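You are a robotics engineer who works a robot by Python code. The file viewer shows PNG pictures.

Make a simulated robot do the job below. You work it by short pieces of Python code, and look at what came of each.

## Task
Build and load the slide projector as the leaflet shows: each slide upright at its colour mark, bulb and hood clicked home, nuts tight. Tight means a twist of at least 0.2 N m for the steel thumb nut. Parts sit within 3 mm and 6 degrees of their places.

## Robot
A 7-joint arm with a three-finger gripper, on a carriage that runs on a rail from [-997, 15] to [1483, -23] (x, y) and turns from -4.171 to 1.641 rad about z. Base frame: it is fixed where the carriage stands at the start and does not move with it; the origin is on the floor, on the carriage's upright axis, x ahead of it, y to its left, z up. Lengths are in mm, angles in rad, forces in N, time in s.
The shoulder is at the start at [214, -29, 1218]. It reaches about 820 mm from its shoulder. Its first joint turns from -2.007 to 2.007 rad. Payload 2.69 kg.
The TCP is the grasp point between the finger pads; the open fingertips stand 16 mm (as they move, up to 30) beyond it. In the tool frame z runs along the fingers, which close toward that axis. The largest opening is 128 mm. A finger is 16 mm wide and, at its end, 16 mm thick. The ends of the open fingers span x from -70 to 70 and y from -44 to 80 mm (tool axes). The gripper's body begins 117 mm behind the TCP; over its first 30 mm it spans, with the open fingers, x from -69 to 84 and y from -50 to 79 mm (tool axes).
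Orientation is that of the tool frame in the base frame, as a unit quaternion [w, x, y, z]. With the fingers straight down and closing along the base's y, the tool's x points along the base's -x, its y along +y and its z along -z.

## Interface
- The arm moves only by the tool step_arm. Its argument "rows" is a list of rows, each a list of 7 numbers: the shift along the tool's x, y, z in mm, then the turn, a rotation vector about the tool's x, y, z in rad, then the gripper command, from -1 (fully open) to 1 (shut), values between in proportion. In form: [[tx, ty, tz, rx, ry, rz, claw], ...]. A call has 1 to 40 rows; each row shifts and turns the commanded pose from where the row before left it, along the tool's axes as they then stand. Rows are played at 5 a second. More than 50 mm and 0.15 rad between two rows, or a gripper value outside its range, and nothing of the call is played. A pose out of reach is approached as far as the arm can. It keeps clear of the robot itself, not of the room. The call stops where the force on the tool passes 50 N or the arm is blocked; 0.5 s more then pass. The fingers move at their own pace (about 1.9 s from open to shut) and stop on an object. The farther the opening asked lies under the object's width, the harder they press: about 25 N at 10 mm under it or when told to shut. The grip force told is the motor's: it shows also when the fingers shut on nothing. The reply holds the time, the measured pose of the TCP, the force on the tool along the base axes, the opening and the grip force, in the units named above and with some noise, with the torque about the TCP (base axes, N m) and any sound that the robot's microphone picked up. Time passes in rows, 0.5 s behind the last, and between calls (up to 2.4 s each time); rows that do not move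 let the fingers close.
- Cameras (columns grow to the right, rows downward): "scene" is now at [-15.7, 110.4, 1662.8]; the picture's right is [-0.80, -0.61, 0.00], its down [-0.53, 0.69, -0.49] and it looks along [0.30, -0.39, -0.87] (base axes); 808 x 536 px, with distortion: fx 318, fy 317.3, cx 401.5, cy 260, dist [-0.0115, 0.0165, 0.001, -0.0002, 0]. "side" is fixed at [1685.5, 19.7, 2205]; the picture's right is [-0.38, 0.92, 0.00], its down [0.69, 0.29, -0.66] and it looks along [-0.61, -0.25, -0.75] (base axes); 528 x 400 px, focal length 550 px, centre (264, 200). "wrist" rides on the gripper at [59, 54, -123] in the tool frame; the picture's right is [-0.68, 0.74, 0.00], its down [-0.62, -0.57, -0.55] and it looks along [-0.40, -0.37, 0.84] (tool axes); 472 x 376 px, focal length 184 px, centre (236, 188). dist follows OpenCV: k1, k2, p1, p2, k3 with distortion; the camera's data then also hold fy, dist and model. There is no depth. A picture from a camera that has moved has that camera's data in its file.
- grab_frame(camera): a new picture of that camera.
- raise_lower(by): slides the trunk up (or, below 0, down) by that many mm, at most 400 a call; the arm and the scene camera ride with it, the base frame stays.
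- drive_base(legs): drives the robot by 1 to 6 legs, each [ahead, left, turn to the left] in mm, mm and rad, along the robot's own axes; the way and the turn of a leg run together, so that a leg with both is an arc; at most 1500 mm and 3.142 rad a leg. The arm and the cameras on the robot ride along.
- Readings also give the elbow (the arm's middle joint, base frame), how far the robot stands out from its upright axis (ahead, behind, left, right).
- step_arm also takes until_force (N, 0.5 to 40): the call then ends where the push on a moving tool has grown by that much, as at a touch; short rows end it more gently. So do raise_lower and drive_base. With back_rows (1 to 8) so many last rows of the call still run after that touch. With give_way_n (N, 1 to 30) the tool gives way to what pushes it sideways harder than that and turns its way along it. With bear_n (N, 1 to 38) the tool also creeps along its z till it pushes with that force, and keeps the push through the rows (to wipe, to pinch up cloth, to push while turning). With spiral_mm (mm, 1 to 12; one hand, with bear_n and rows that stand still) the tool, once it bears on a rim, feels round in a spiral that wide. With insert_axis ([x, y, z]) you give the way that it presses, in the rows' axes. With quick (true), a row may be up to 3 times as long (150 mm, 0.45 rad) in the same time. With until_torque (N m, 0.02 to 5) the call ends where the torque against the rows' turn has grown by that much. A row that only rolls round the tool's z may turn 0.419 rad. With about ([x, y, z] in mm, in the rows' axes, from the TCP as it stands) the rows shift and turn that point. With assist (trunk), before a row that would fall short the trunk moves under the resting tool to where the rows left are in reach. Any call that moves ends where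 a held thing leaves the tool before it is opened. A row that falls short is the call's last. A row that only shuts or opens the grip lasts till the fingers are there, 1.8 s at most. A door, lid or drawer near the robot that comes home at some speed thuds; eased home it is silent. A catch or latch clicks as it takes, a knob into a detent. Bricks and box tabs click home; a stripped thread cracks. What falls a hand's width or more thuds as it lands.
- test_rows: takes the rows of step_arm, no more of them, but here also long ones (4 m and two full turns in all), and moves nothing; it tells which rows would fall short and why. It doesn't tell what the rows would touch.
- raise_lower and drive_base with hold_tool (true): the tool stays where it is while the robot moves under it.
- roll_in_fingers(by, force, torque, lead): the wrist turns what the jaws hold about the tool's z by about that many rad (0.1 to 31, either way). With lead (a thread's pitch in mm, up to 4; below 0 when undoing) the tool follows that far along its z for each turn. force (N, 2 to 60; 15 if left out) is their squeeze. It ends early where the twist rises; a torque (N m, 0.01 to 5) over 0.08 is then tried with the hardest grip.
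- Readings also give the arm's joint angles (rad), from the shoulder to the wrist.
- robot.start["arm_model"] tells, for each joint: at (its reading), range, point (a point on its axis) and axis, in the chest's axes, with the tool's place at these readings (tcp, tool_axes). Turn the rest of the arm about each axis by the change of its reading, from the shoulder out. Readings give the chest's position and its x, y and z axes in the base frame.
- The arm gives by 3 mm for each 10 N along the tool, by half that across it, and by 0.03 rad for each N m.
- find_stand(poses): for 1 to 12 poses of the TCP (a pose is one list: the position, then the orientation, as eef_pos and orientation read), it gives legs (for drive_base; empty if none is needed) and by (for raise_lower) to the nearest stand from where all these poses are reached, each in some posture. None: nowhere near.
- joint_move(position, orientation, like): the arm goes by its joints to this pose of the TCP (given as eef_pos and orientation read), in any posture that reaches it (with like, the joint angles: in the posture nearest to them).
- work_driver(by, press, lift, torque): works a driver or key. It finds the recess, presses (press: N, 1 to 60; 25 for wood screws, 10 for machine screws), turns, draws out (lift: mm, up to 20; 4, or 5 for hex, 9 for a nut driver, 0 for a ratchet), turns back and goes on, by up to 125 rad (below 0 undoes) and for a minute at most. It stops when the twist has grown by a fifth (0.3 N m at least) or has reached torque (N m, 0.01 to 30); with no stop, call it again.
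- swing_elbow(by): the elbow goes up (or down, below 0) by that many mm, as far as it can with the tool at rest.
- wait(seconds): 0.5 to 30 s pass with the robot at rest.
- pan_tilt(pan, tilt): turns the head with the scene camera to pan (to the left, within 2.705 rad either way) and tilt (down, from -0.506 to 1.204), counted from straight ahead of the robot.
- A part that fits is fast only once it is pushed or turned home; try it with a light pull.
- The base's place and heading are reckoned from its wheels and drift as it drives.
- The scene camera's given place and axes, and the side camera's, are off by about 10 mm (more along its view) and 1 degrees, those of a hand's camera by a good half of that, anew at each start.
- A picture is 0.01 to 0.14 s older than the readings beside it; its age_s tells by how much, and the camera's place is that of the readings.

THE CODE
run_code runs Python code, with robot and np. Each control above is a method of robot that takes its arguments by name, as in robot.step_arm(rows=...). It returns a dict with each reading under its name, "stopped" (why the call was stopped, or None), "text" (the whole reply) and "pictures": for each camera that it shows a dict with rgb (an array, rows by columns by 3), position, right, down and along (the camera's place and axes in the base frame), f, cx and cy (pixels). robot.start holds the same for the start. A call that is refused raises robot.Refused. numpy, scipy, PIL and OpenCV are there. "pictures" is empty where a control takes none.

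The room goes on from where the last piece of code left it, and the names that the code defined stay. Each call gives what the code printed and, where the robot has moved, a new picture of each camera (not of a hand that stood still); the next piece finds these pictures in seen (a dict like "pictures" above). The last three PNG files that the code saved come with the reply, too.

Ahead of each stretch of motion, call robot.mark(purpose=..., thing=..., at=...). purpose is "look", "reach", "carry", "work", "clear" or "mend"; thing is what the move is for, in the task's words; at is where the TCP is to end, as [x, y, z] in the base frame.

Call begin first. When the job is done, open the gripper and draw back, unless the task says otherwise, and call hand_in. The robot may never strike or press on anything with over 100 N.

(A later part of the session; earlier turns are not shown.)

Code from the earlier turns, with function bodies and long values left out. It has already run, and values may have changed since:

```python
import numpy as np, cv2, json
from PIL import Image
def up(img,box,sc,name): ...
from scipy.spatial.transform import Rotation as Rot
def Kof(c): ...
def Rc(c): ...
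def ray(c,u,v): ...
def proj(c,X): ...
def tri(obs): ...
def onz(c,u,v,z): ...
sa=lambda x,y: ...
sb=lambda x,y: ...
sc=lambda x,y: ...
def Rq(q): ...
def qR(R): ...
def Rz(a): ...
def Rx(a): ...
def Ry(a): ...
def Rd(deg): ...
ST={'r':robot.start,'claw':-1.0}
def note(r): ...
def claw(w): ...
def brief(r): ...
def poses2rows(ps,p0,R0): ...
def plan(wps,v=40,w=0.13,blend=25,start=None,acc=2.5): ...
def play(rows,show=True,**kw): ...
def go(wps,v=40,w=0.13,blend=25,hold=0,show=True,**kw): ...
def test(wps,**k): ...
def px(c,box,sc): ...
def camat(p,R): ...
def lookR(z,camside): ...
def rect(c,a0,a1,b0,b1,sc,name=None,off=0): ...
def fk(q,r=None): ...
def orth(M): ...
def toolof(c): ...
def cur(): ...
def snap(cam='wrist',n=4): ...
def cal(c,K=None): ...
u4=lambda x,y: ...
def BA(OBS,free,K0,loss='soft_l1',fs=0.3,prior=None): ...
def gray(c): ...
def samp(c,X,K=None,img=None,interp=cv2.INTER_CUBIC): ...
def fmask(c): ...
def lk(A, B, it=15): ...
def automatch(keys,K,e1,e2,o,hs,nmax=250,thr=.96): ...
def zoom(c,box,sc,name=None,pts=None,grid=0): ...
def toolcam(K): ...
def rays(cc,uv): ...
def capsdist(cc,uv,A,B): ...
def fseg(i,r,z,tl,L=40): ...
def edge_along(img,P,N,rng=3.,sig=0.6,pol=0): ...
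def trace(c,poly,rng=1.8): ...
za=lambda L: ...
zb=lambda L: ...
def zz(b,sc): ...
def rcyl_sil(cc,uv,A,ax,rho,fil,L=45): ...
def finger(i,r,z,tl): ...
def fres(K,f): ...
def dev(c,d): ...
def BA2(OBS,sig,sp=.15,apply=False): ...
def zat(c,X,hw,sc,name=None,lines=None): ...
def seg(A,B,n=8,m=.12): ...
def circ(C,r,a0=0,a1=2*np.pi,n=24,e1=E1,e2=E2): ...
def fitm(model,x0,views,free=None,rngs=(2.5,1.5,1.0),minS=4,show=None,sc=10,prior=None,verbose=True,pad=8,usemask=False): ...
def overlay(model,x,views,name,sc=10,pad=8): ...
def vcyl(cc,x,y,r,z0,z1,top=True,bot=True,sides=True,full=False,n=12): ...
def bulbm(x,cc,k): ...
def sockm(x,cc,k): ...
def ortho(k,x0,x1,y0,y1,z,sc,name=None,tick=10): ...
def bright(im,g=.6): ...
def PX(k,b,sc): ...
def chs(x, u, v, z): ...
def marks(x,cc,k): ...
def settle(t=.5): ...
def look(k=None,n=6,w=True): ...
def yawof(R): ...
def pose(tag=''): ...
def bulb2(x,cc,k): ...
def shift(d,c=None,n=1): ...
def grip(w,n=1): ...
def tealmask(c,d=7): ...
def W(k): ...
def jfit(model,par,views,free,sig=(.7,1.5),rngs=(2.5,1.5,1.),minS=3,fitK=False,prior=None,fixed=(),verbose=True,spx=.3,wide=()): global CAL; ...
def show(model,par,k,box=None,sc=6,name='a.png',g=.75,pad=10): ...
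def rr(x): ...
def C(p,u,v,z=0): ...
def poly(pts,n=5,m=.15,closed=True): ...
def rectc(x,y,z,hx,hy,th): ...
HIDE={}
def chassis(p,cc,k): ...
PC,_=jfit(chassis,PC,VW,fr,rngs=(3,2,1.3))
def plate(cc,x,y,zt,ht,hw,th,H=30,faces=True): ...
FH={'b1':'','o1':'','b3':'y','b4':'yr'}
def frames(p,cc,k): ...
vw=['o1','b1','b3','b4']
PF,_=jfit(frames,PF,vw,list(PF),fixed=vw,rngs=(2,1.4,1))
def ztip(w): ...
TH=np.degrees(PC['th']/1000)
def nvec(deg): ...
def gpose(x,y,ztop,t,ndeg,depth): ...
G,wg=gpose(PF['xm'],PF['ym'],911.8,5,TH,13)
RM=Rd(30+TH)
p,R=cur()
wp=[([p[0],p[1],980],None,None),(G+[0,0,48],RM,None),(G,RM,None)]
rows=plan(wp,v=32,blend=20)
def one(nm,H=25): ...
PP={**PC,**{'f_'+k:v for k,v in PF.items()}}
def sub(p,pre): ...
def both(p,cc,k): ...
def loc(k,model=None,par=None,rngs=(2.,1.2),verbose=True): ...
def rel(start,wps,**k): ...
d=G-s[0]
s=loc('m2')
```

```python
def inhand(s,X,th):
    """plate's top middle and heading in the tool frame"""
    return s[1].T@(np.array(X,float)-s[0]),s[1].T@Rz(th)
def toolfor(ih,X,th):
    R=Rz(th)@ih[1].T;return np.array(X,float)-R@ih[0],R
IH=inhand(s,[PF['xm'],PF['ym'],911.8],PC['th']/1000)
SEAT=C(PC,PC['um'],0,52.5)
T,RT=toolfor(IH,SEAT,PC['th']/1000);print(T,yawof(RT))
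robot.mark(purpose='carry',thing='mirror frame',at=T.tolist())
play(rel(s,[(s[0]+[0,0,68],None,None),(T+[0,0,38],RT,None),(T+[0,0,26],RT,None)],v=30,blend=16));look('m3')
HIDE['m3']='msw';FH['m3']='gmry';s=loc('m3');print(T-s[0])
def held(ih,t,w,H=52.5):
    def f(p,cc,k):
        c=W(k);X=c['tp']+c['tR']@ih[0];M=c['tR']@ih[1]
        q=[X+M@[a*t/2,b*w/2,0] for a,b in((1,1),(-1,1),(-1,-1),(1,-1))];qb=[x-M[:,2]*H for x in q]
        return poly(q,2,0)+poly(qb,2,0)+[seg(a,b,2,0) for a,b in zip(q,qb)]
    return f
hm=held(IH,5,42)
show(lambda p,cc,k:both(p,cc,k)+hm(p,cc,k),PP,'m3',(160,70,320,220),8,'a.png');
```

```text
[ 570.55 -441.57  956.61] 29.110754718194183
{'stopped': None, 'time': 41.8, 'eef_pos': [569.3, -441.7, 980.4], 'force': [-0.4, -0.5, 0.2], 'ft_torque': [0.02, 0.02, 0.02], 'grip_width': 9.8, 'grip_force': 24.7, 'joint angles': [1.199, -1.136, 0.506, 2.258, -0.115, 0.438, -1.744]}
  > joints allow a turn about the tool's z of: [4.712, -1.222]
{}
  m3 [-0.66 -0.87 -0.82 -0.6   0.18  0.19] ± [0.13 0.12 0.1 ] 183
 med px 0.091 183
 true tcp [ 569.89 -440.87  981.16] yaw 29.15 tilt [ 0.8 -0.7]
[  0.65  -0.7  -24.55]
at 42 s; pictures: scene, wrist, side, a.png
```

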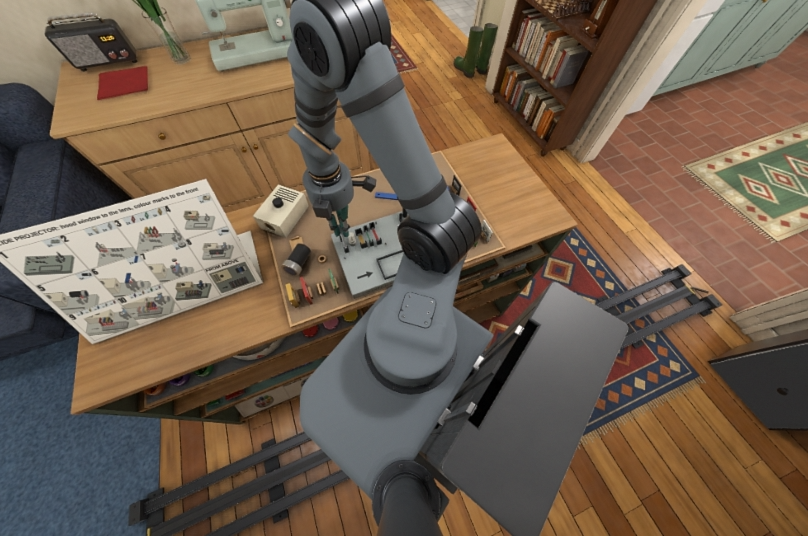

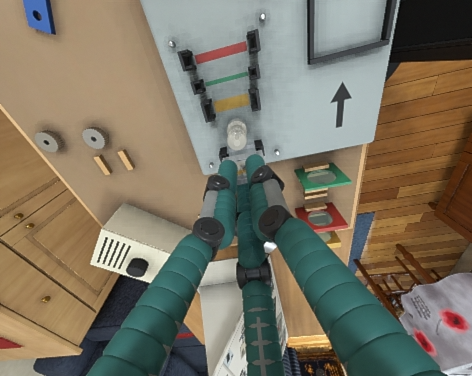

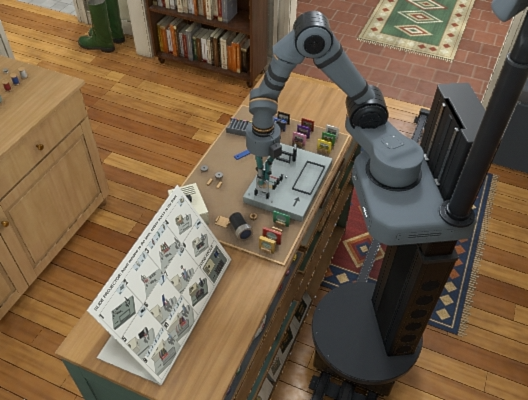

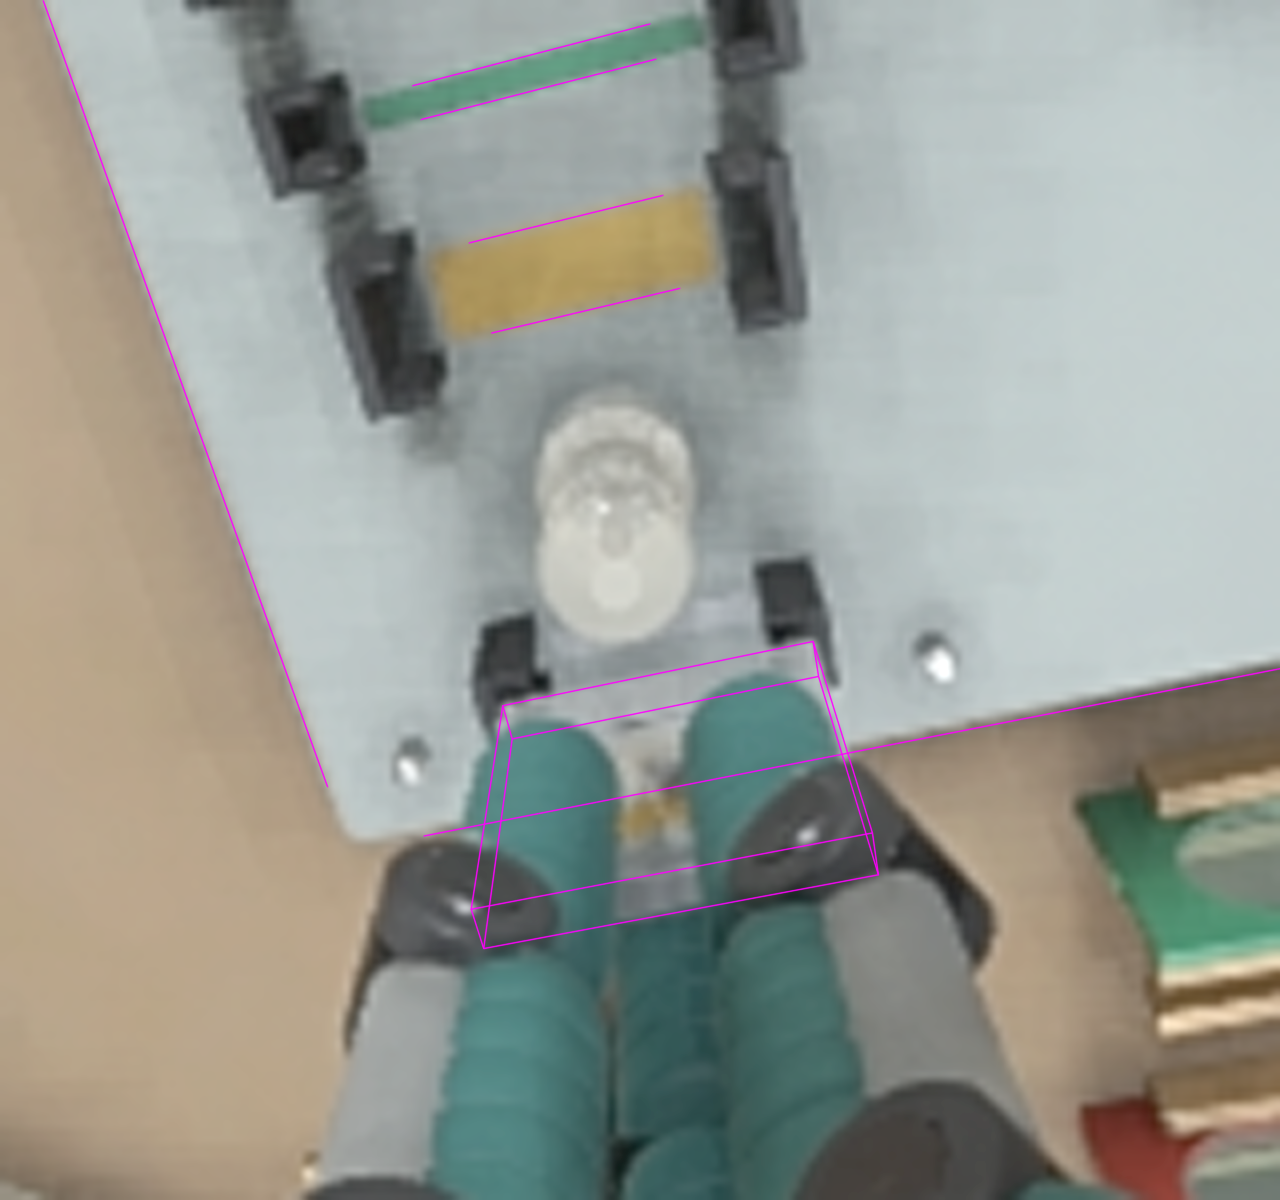

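```python
d=T-s[0]
robot.mark(purpose='carry',thing='mirror frame',at=T.tolist())
r=play(shift([d[0],d[1],-1.5])+shift([0,0,-5],n=2)+shift([0,0,d[2]+6.5-2.5],n=5),until_force=4)
look('m4');HIDE['m4']='msw';FH['m4']='gmry';s=loc('m4');print(T-s[0],ST['r']['mean force'])
show(lambda p,cc,k:both(p,cc,k)+hm(p,cc,k),PP,'m4',(160,70,320,220),8,'a.png');
```

```text
{'stopped': "stopped in row 8: the force on the tool changed by as much as was asked; the commanded pose now lies on the row's line, as far along as the tool got", 'time': 44.7, 'eef_pos': [572.7, -441.3, 956.2], 'force': [0.2, 0.7, 0.8], 'ft_torque': [-0.04, 0.0, -0.04], 'grip_width': 9.8, 'grip_force': 24.8, 'joint angles': [1.201, -1.145, 0.595, 2.258, -0.091, 0.337, -1.71]}
  > joints allow a turn about the tool's z of: [4.712, -1.222]
  > stopped in row 8: the force on the tool changed by as much as was asked; the commanded pose now lies on the row's line, as far along as the tool got
{}
  m4 [ 0.32  0.35  0.47 -0.43 -0.08  3.1 ] ± [0.09 0.1  0.09] 176
 med px 0.113 176
 true tcp [ 571.11 -442.02  955.73] yaw 29.15 tilt [ 1.  -0.1]
[-0.56  0.46  0.88] [-0.14, -0.17, -0.01]
at 45 s; pictures: scene, wrist, side, a.png
```

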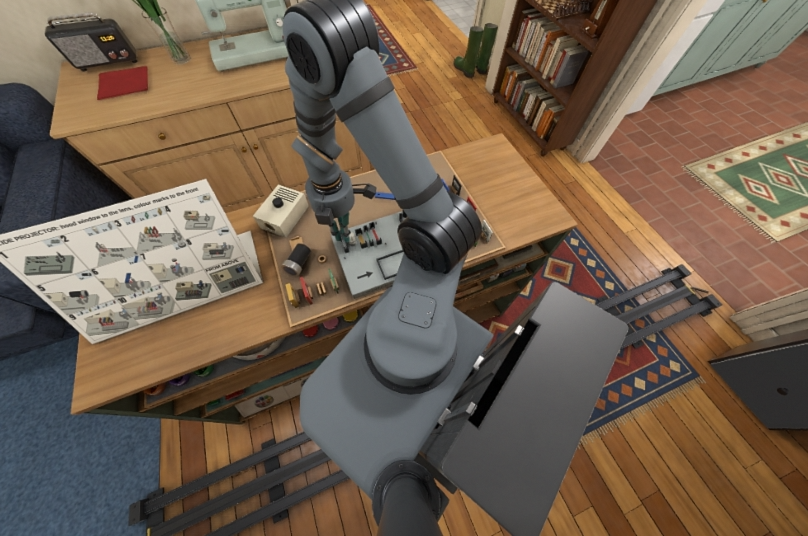

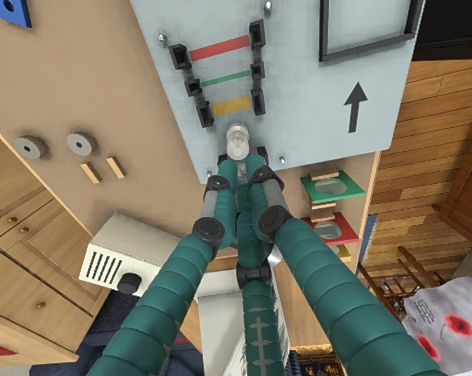

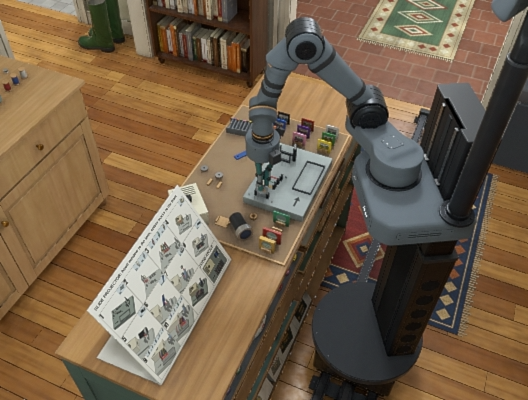

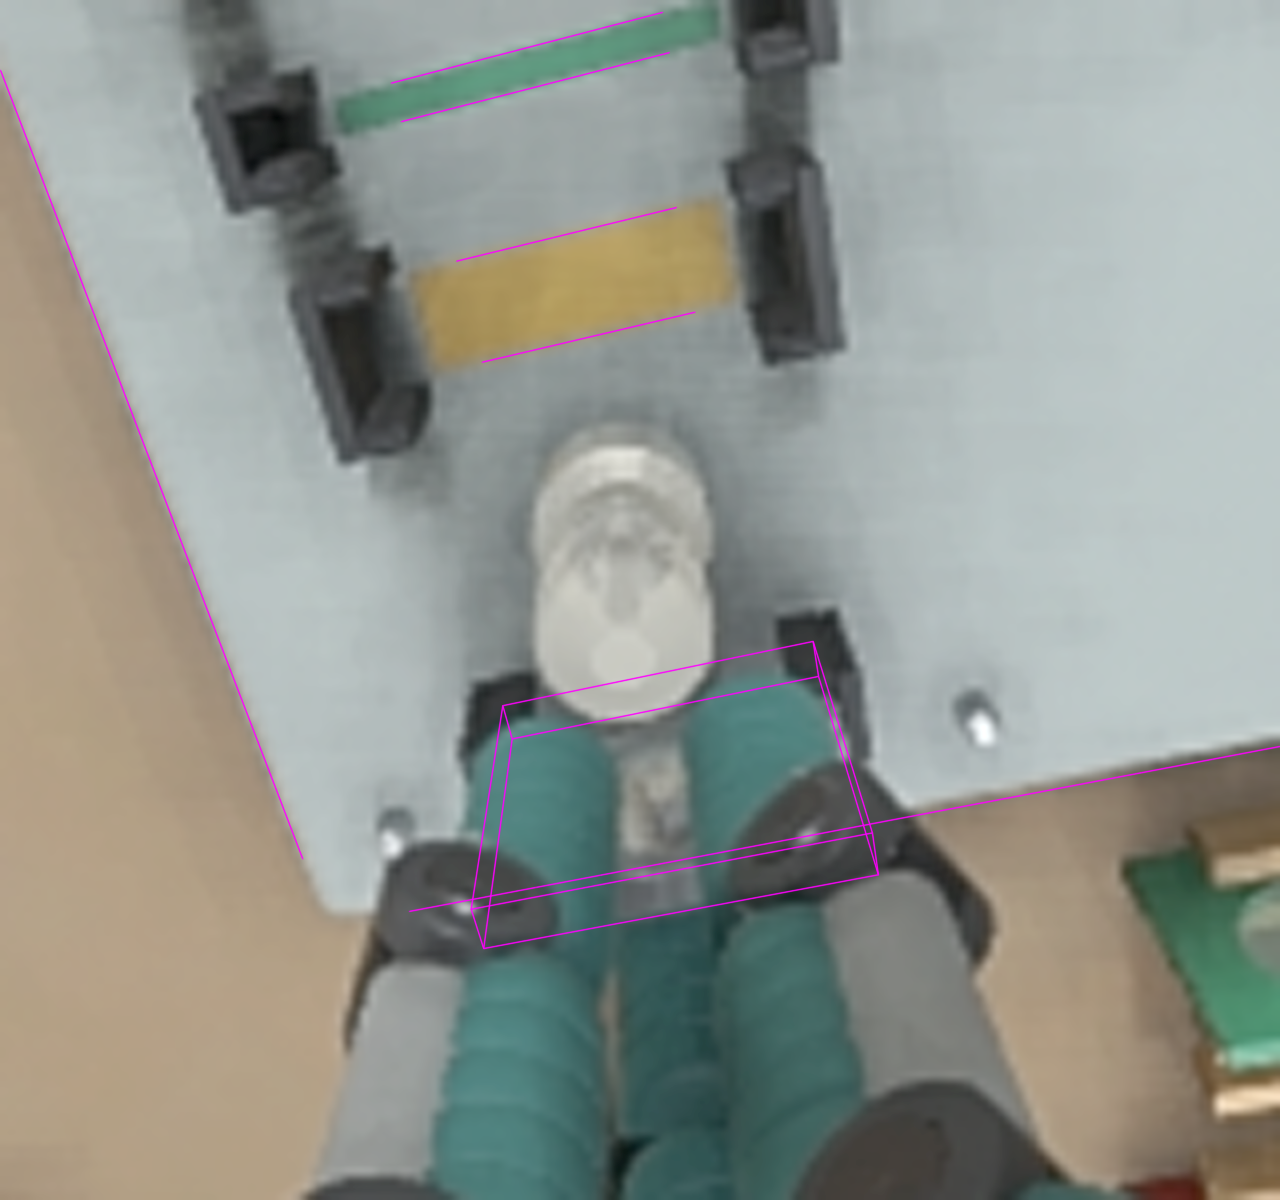

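```python
def leave_and_reach(s,wopen,G,RG,wapp,zup,prev,thing,v=36,lift=None):
    robot.mark(purpose='clear',thing=prev,at=[s[0][0],s[0][1],zup])
    play(grip(wopen),show=False)
    robot.mark(purpose='reach',thing=thing,at=list(map(float,G)))
    return play(rel(s,[([s[0][0],s[0][1],zup],None,None),([G[0],G[1],max(G[2]+38,lift or 0)],RG,claw(wapp)),(G,RG,None)],v=v,blend=16))
RN=Rd(-30+TH)
G,wg=gpose(PF['xy'],PF['yy'],911.7,11,180+TH,14);print(G,wg)
test([([571,-442,990],None,None),([G[0],G[1],975],RN,None),(G,RN,None)],v=36)
leave_and_reach(s,21,G,RN,34,992,'mirror frame','yellow frame',lift=975)
look('y1');HIDE['y1']='dnmygrs';FH['y1']='m';s=loc('y1');print(G-s[0])
show(both,PP,'y1',(0,0,400,230),4,'a.png');
```

```text
[ 751.79 -351.52  926.57] 20.0
13 every row is in reach
{'stopped': None, 'time': 48.8, 'eef_pos': [751.4, -352.7, 926.6], 'force': [0.2, 0.3, 0.2], 'ft_torque': [0.02, -0.01, -0.03], 'grip_width': 33.6, 'grip_force': 0.1, 'joint angles': [0.913, -1.473, 0.768, 2.168, -0.072, 0.246, -0.012]}
  > joints allow a turn about the tool's z of: [2.967, -5.76]
{}
  y1 [ 0.37 -0.58  0.52 -2.35 -0.55  0.77] ± [0.06 0.09 0.15] 150
 med px 0.162 150
 true tcp [ 751.31 -352.85  926.99] yaw -31.16 tilt [-6.8 -1.4]
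[ 0.48  1.33 -0.42]
at 49 s; pictures: scene, wrist, side, a.png
```

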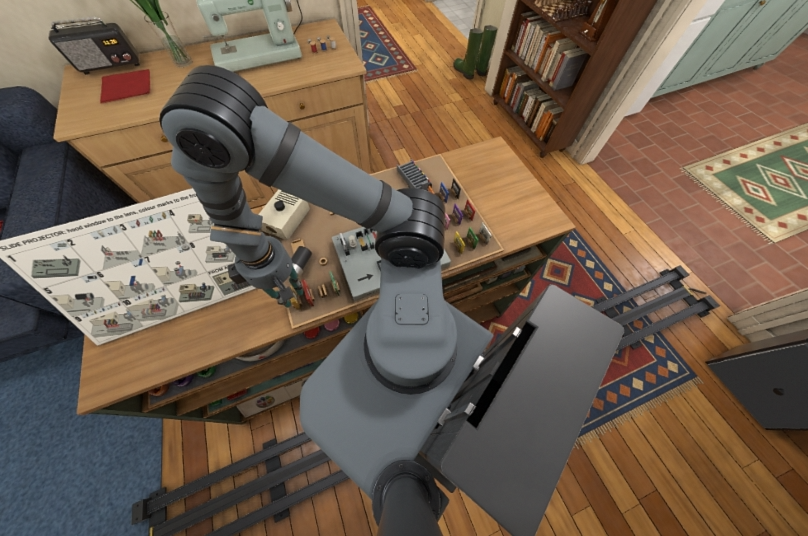

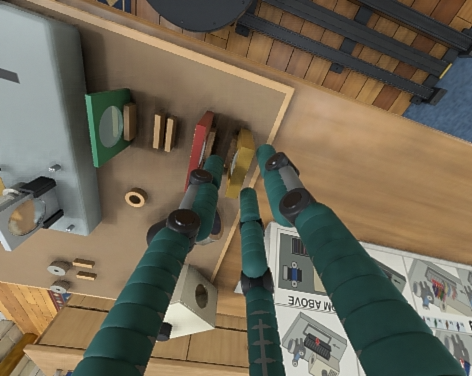

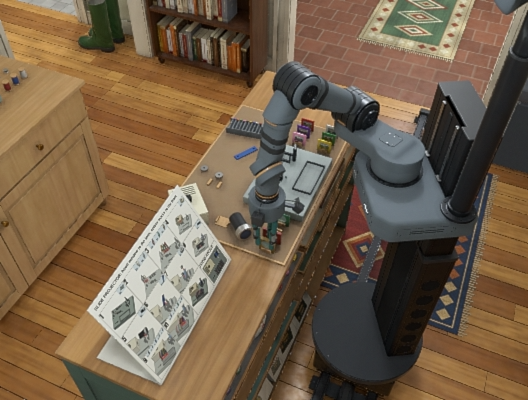

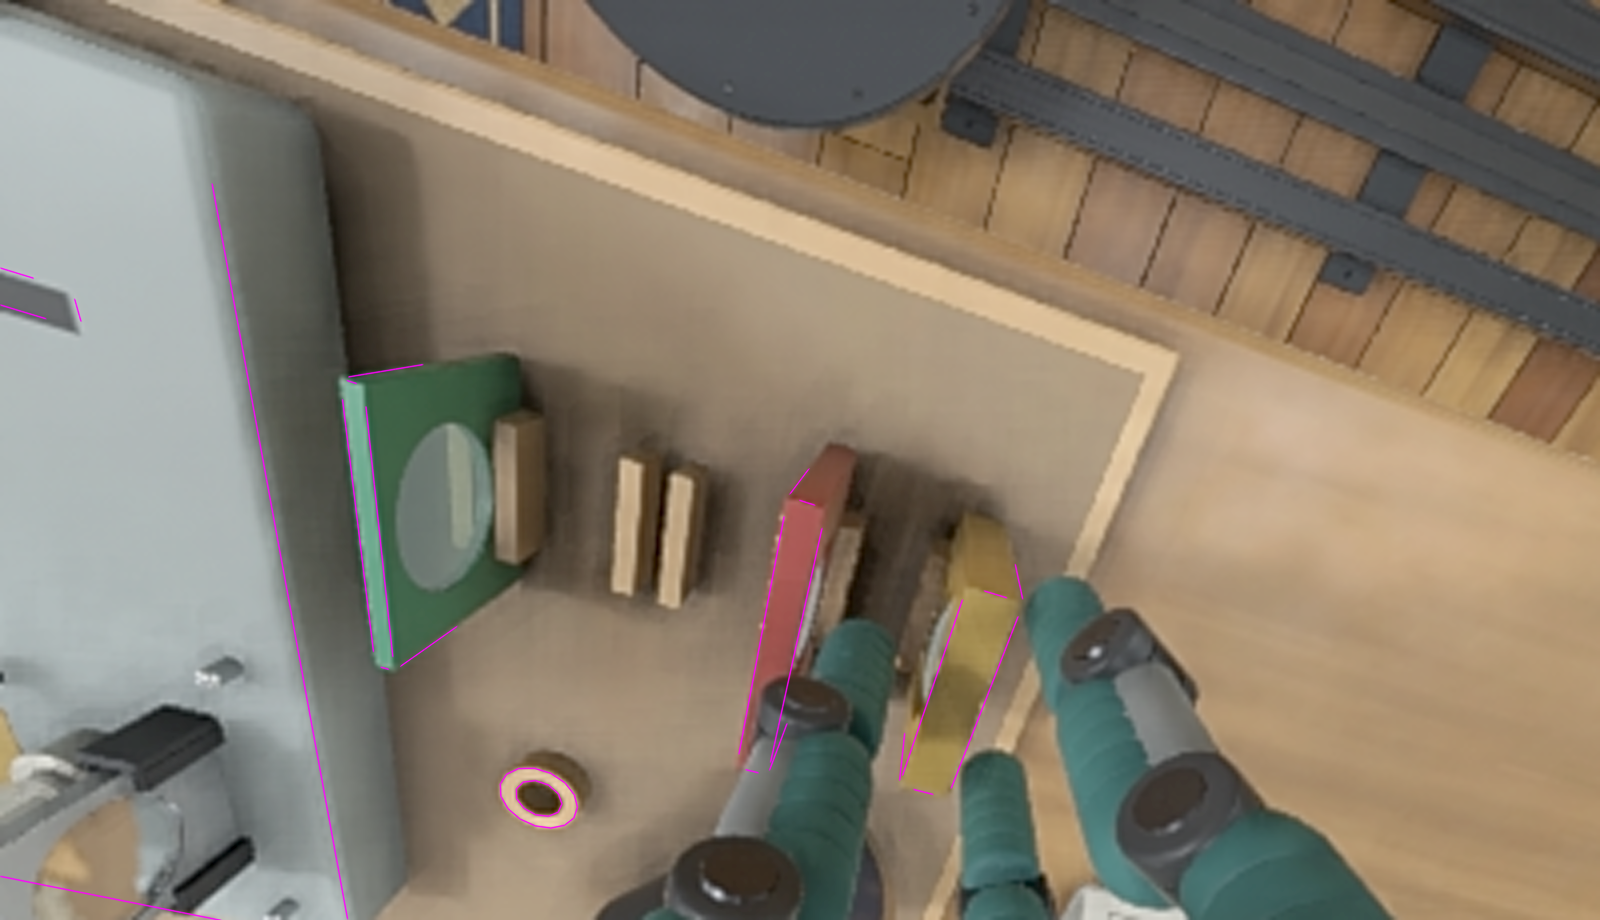

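```python
def fixrow(s,G,RG,c): return poses2rows([(np.array(G,float),RG,c)],*s)
def hover_frame(nm,key,s,X0,thing,hid,up=64):
    global IH,T,RT,hm
    th=PC['th']/1000
    IH=inhand(s,X0,th);T,RT=toolfor(IH,C(PC,PC['u'+nm],0,52.0),th)
    robot.mark(purpose='carry',thing=thing,at=T.tolist())
    ztop=s[0][2]+up
    play(rel(s,[([s[0][0],s[0][1],ztop],None,None),([T[0],T[1],ztop],RT,None),(T+[0,0,26.5],RT,None)],v=34,blend=14));look(key)
    HIDE[key]=hid;FH[key]='gmry';s=loc(key);print('to go',T-s[0])
    hm=held(IH,2*PF['t'+nm],2*PF['w'+nm],52)
    show(lambda p,cc,k:both(p,cc,k)+hm(p,cc,k),PP,key,(160,70,320,220),8,'a.png');return s
robot.mark(purpose='reach',thing='yellow frame',at=G.tolist())
play(fixrow(s,G,RN,claw(28))+grip(22)+grip(8,2));look('y2');HIDE['y2']='dnmygrsa';FH['y2']='m';s=loc('y2')
show(one('y'),PF,'y2',(190,115,300,215),8,'b.png');print(ST['r']['mean force'])
```

```text
{'stopped': None, 'time': 50.5, 'eef_pos': [751.7, -350.2, 925.4], 'force': [-1.5, -0.3, -0.4], 'ft_torque': [0.01, 0.01, -0.03], 'grip_width': 19.3, 'grip_force': 25.1, 'joint angles': [0.918, -1.482, 0.77, 2.175, -0.038, 0.225, -0.035]}
  > mean force: [-0.15, -0.11, 0.12]
  > joints allow a turn about the tool's z of: [2.967, -2.967]
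{}
  y2 [ 0.29 -0.32 -0.22 -2.57 -0.38  1.26] ± [0.05 0.09 0.15] 143
 med px 0.152 143
 true tcp [ 751.82 -350.71  925.92] yaw -31.02 tilt [ 4.7 -0.5]
[0.05, -0.05, 0.03]
at 51 s; pictures: scene, wrist, side, b.png
```

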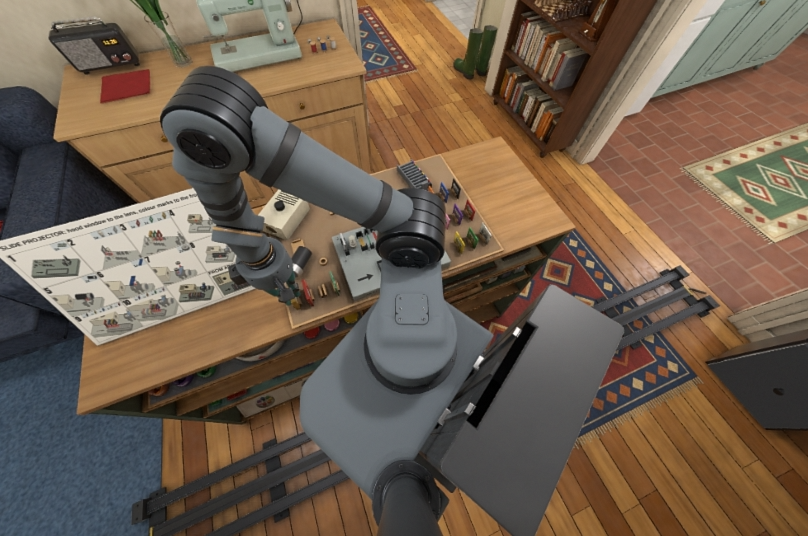

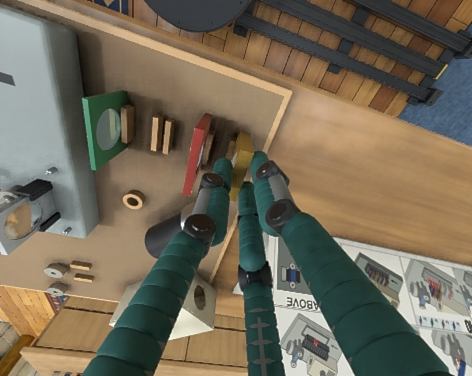

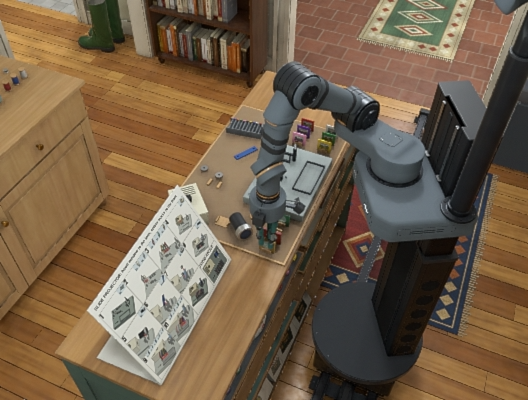

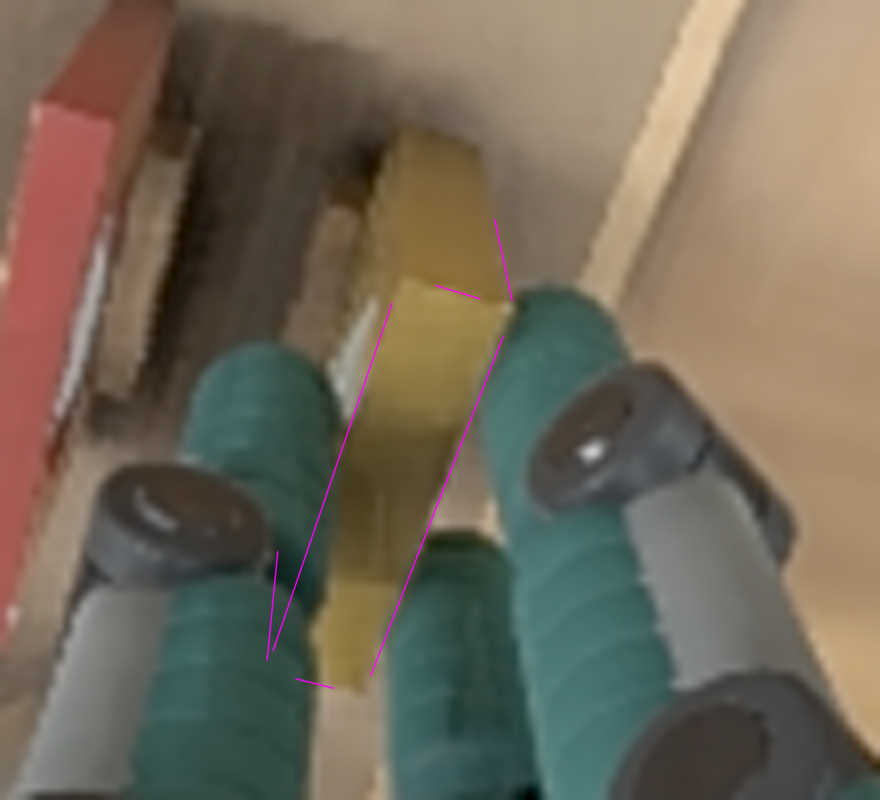

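```python
def mix(a,b,t):
    return a[0]+(b[0]-a[0])*t,a[1]@Rot.from_rotvec(Rot.from_matrix(a[1].T@b[1]).as_rotvec()*t).as_matrix()
ST['cmd']=mix((G+[.48,1.33,-.42],RN@W('y1')['tR'].T@RN),s,.3)
def play(rows,show=True,**kw):
    r=None
    for i in range(0,len(rows),40):
        r=note(robot.step_arm(rows=rows[i:i+40],**kw));ST['claw']=rows[i:i+40][-1][6]
        if r['stopped'] or any(k in kw for k in('bear_n','give_way_n')):
            ST['cmd']=None
            if r['stopped']:break
        elif ST.get('cmd') is not None:
            p,R=ST['cmd']
            for w in rows[i:i+40]: p=p+R@np.array(w[:3]);R=R@Rot.from_rotvec(w[3:6]).as_matrix()
            ST['cmd']=(p,R)
    if show or r['stopped'] or 'heard' in r['text']: brief(r)
    return r
def brief(r):
    print({k:r.get(k) for k in ('time','eef_pos','force','ft_torque','grip_width','grip_force')},'j',r.get('joint angles'))
    for l in r['text'].split('\n'):
        if not any(l.startswith(k) for k in ('time','eef_pos','orientation','force:','ft_torque','grip_','joint angles','elbow','trunk travel','robot x','stands out','chest','head pan')): print('  >',l)
def upd(s,g=.25):
    if ST.get('cmd') is None: ST['cmd']=s
    else:
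        c=ST['cmd'];print(' true-cmd',s[0]-c[0],(Rot.from_matrix(s[1]@c[1].T).as_rotvec()*1000).round(1));ST['cmd']=mix(c,s,g)
def loc(k,model=None,par=None,rngs=(2.,1.2),verbose=True,u=True):
    jfit(model or both,par or PP,[k],[],sig=(.6,1.5),rngs=rngs,verbose=verbose);c=W(k);s=(c['tp'],c['tR'])
    print(' true tcp',c['tp'],'yaw %.2f'%yawof(c['tR']),'tilt',(c['tR'][:2,2]*1000).round(1),'F',ST['r'].get('mean force'))
    if u: upd(s)
    return s
def rel(start,wps,**k): return plan(wps,start=ST['cmd'] or start,**k)
def fixrow(s,G,RG,c,t=.45):
    b=mix(ST['cmd'],s,t);return poses2rows([(np.array(G,float),RG,c)],*b)
def down(dz,step=3.5):
    n=int(np.ceil(abs(dz)/step));R=ST['cmd'][1];return [[*(R.T@np.array([0,0,-dz/n])).tolist(),0,0,0,ST['claw']]]*n
# path goes round the mirror and the bulb
th=PC['th']/1000
IH=inhand(s,[PF['xy'],PF['yy']+.1,911.7],th);IH=(IH[0],orth(RN.T@Rz(th)))
T,RT=toolfor(IH,C(PC,PC['uy'],0,52.0),th);print(T)
robot.mark(purpose='carry',thing='yellow frame',at=T.tolist())
play(rel(s,[([s[0][0],s[0][1],996],None,None),([T[0]+5,-370,996],RT,None),([T[0],T[1],996],RT,None),(T+[0,0,26.5],RT,None)],v=36,blend=30));look('y3')
HIDE['y3']='msyw';FH['y3']='gmry';s=loc('y3');print('to go',T-s[0])
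hm=held(IH,11,48,52);show(lambda p,cc,k:both(p,cc,k)+hm(p,cc,k),PP,'y3',(140,70,320,220),8,'a.png');
```

```text
[ 528.29 -439.98  954.83]
{'time': 54.2, 'eef_pos': [528.9, -440.6, 981.5], 'force': [-0.3, -0.8, -1.3], 'ft_torque': [0.03, 0.02, 0.02], 'grip_width': 19.3, 'grip_force': 24.8} j [1.431, -1.288, 0.552, 2.189, -0.129, 0.466, -0.777]
  > joints allow a turn about the tool's z of: [3.665, -2.094]
{}
  y3 [ 0.05 -0.69  0.91 -0.91  0.28  1.48] ± [0.13 0.14 0.14] 119
 med px 0.121 119
 true tcp [ 527.73 -439.88  982.07] yaw -30.91 tilt [-3.9 -4. ] F [-0.04, -0.05, -0.75]
 true-cmd [-0.56  0.1   0.74] [-4.   3.9  2.1]
to go [  0.56  -0.1  -27.24]
at 55 s; pictures: scene, wrist, side, a.png
```

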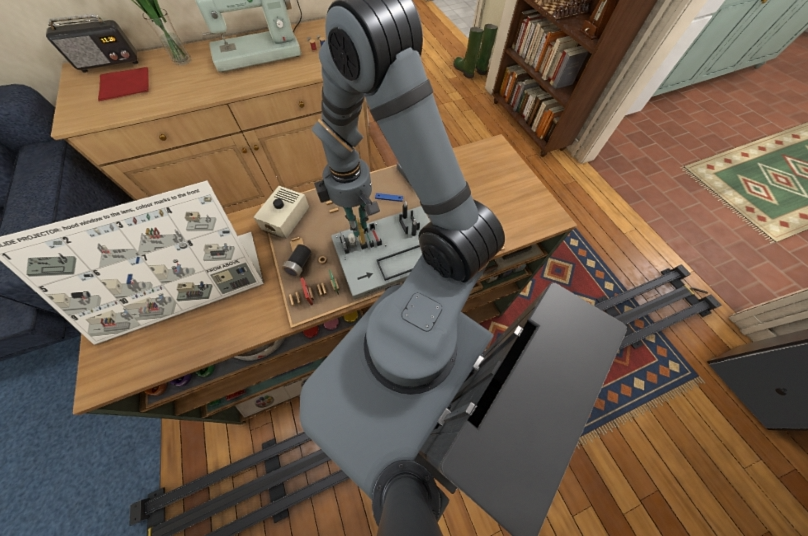

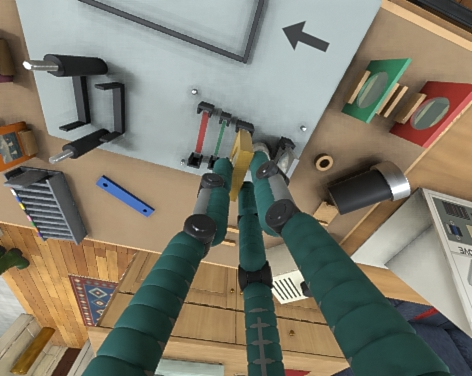

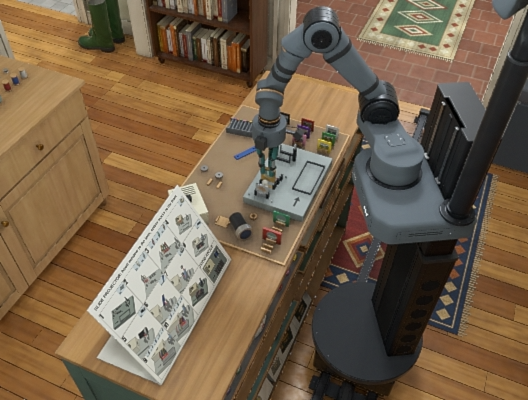

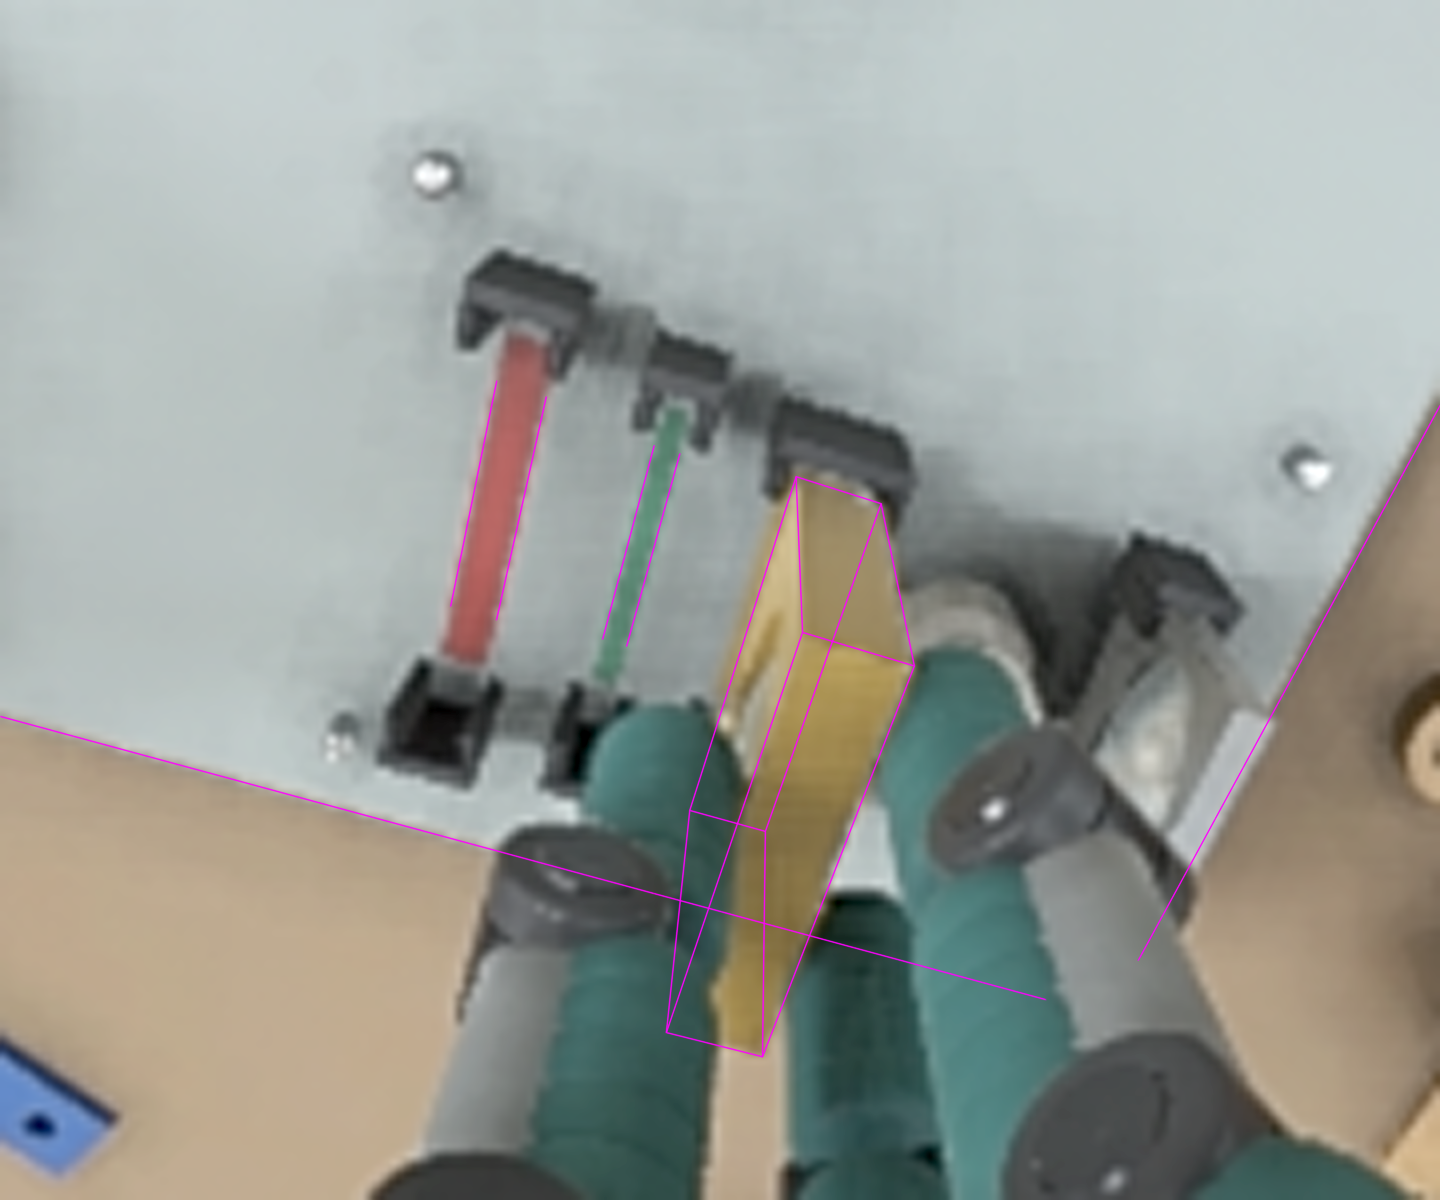

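```python
robot.mark(purpose='carry',thing='yellow frame',at=T.tolist())
rows=fixrow(s,T+[0,0,24.5],RT,ST['claw'],.3)
r=play(rows+down(6,3)+down(21,4.2),until_force=4)
look('y4');HIDE['y4']='msyw';FH['y4']='gmry';s=loc('y4');print('to go',T-s[0])
if abs((T-s[0])[2])<1.5:
    G,wg=gpose(PF['xg'],PF['yg'],911.8,3.6,180+TH,10);print(G,wg)
    leave_and_reach(s,29,G,RN,24,985,'yellow frame','green frame',lift=982)
    look('g1');HIDE['g1']='dnmygrs';FH['g1']='my';s=loc('g1');print(G-s[0])
    show(both,PP,'g1',(0,0,400,230),4,'a.png');
```

```text
{'time': 57.1, 'eef_pos': [529.1, -439.9, 956.4], 'force': [-0.3, 0.5, 1.0], 'ft_torque': [0.0, 0.03, 0.05], 'grip_width': 18.7, 'grip_force': 25.2} j [1.431, -1.285, 0.641, 2.178, -0.098, 0.38, -0.766]
  > joints allow a turn about the tool's z of: [3.665, -2.269]
  > stopped in row 8: the force on the tool changed by as much as was asked; the commanded pose now lies on the row's line, as far along as the tool got
{}
  y4 [ 0.85  0.58 -0.42 -1.3  -0.63  2.27] ± [0.1  0.11 0.12] 126
 med px 0.117 126
 true tcp [ 528.81 -440.77  955.46] yaw -30.97 tilt [-6.1  3.6] F [-0.97, 0.67, 0.1]
to go [-0.52  0.79 -0.63]
[ 639.82 -349.76  929.81] 10.133333333333333
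{'time': 60.3, 'eef_pos': [640.5, -350.1, 927.6], 'force': [0.0, 0.3, -0.4], 'ft_torque': [0.0, 0.03, 0.01], 'grip_width': 25.1, 'grip_force': 0.0} j [1.281, -1.628, 0.674, 2.346, -0.009, 0.141, -0.237]
  > joints allow a turn about the tool's z of: [3.316, -5.585]
{}
  g1 [ 0.27 -0.36  1.   -2.79  1.33 -2.68] ± [0.06 0.07 0.09] 137
 med px 0.186 137
 true tcp [ 641.12 -349.41  929.43] yaw -31.26 tilt [ 2.6 -2. ] F [-0.35, 0.11, 0.47]
 true-cmd [ 1.31  0.36 -0.38] [-2.  -2.6 -4. ]
[-1.31 -0.36  0.38]
at 61 s; pictures: scene, wrist, side, a.png
```

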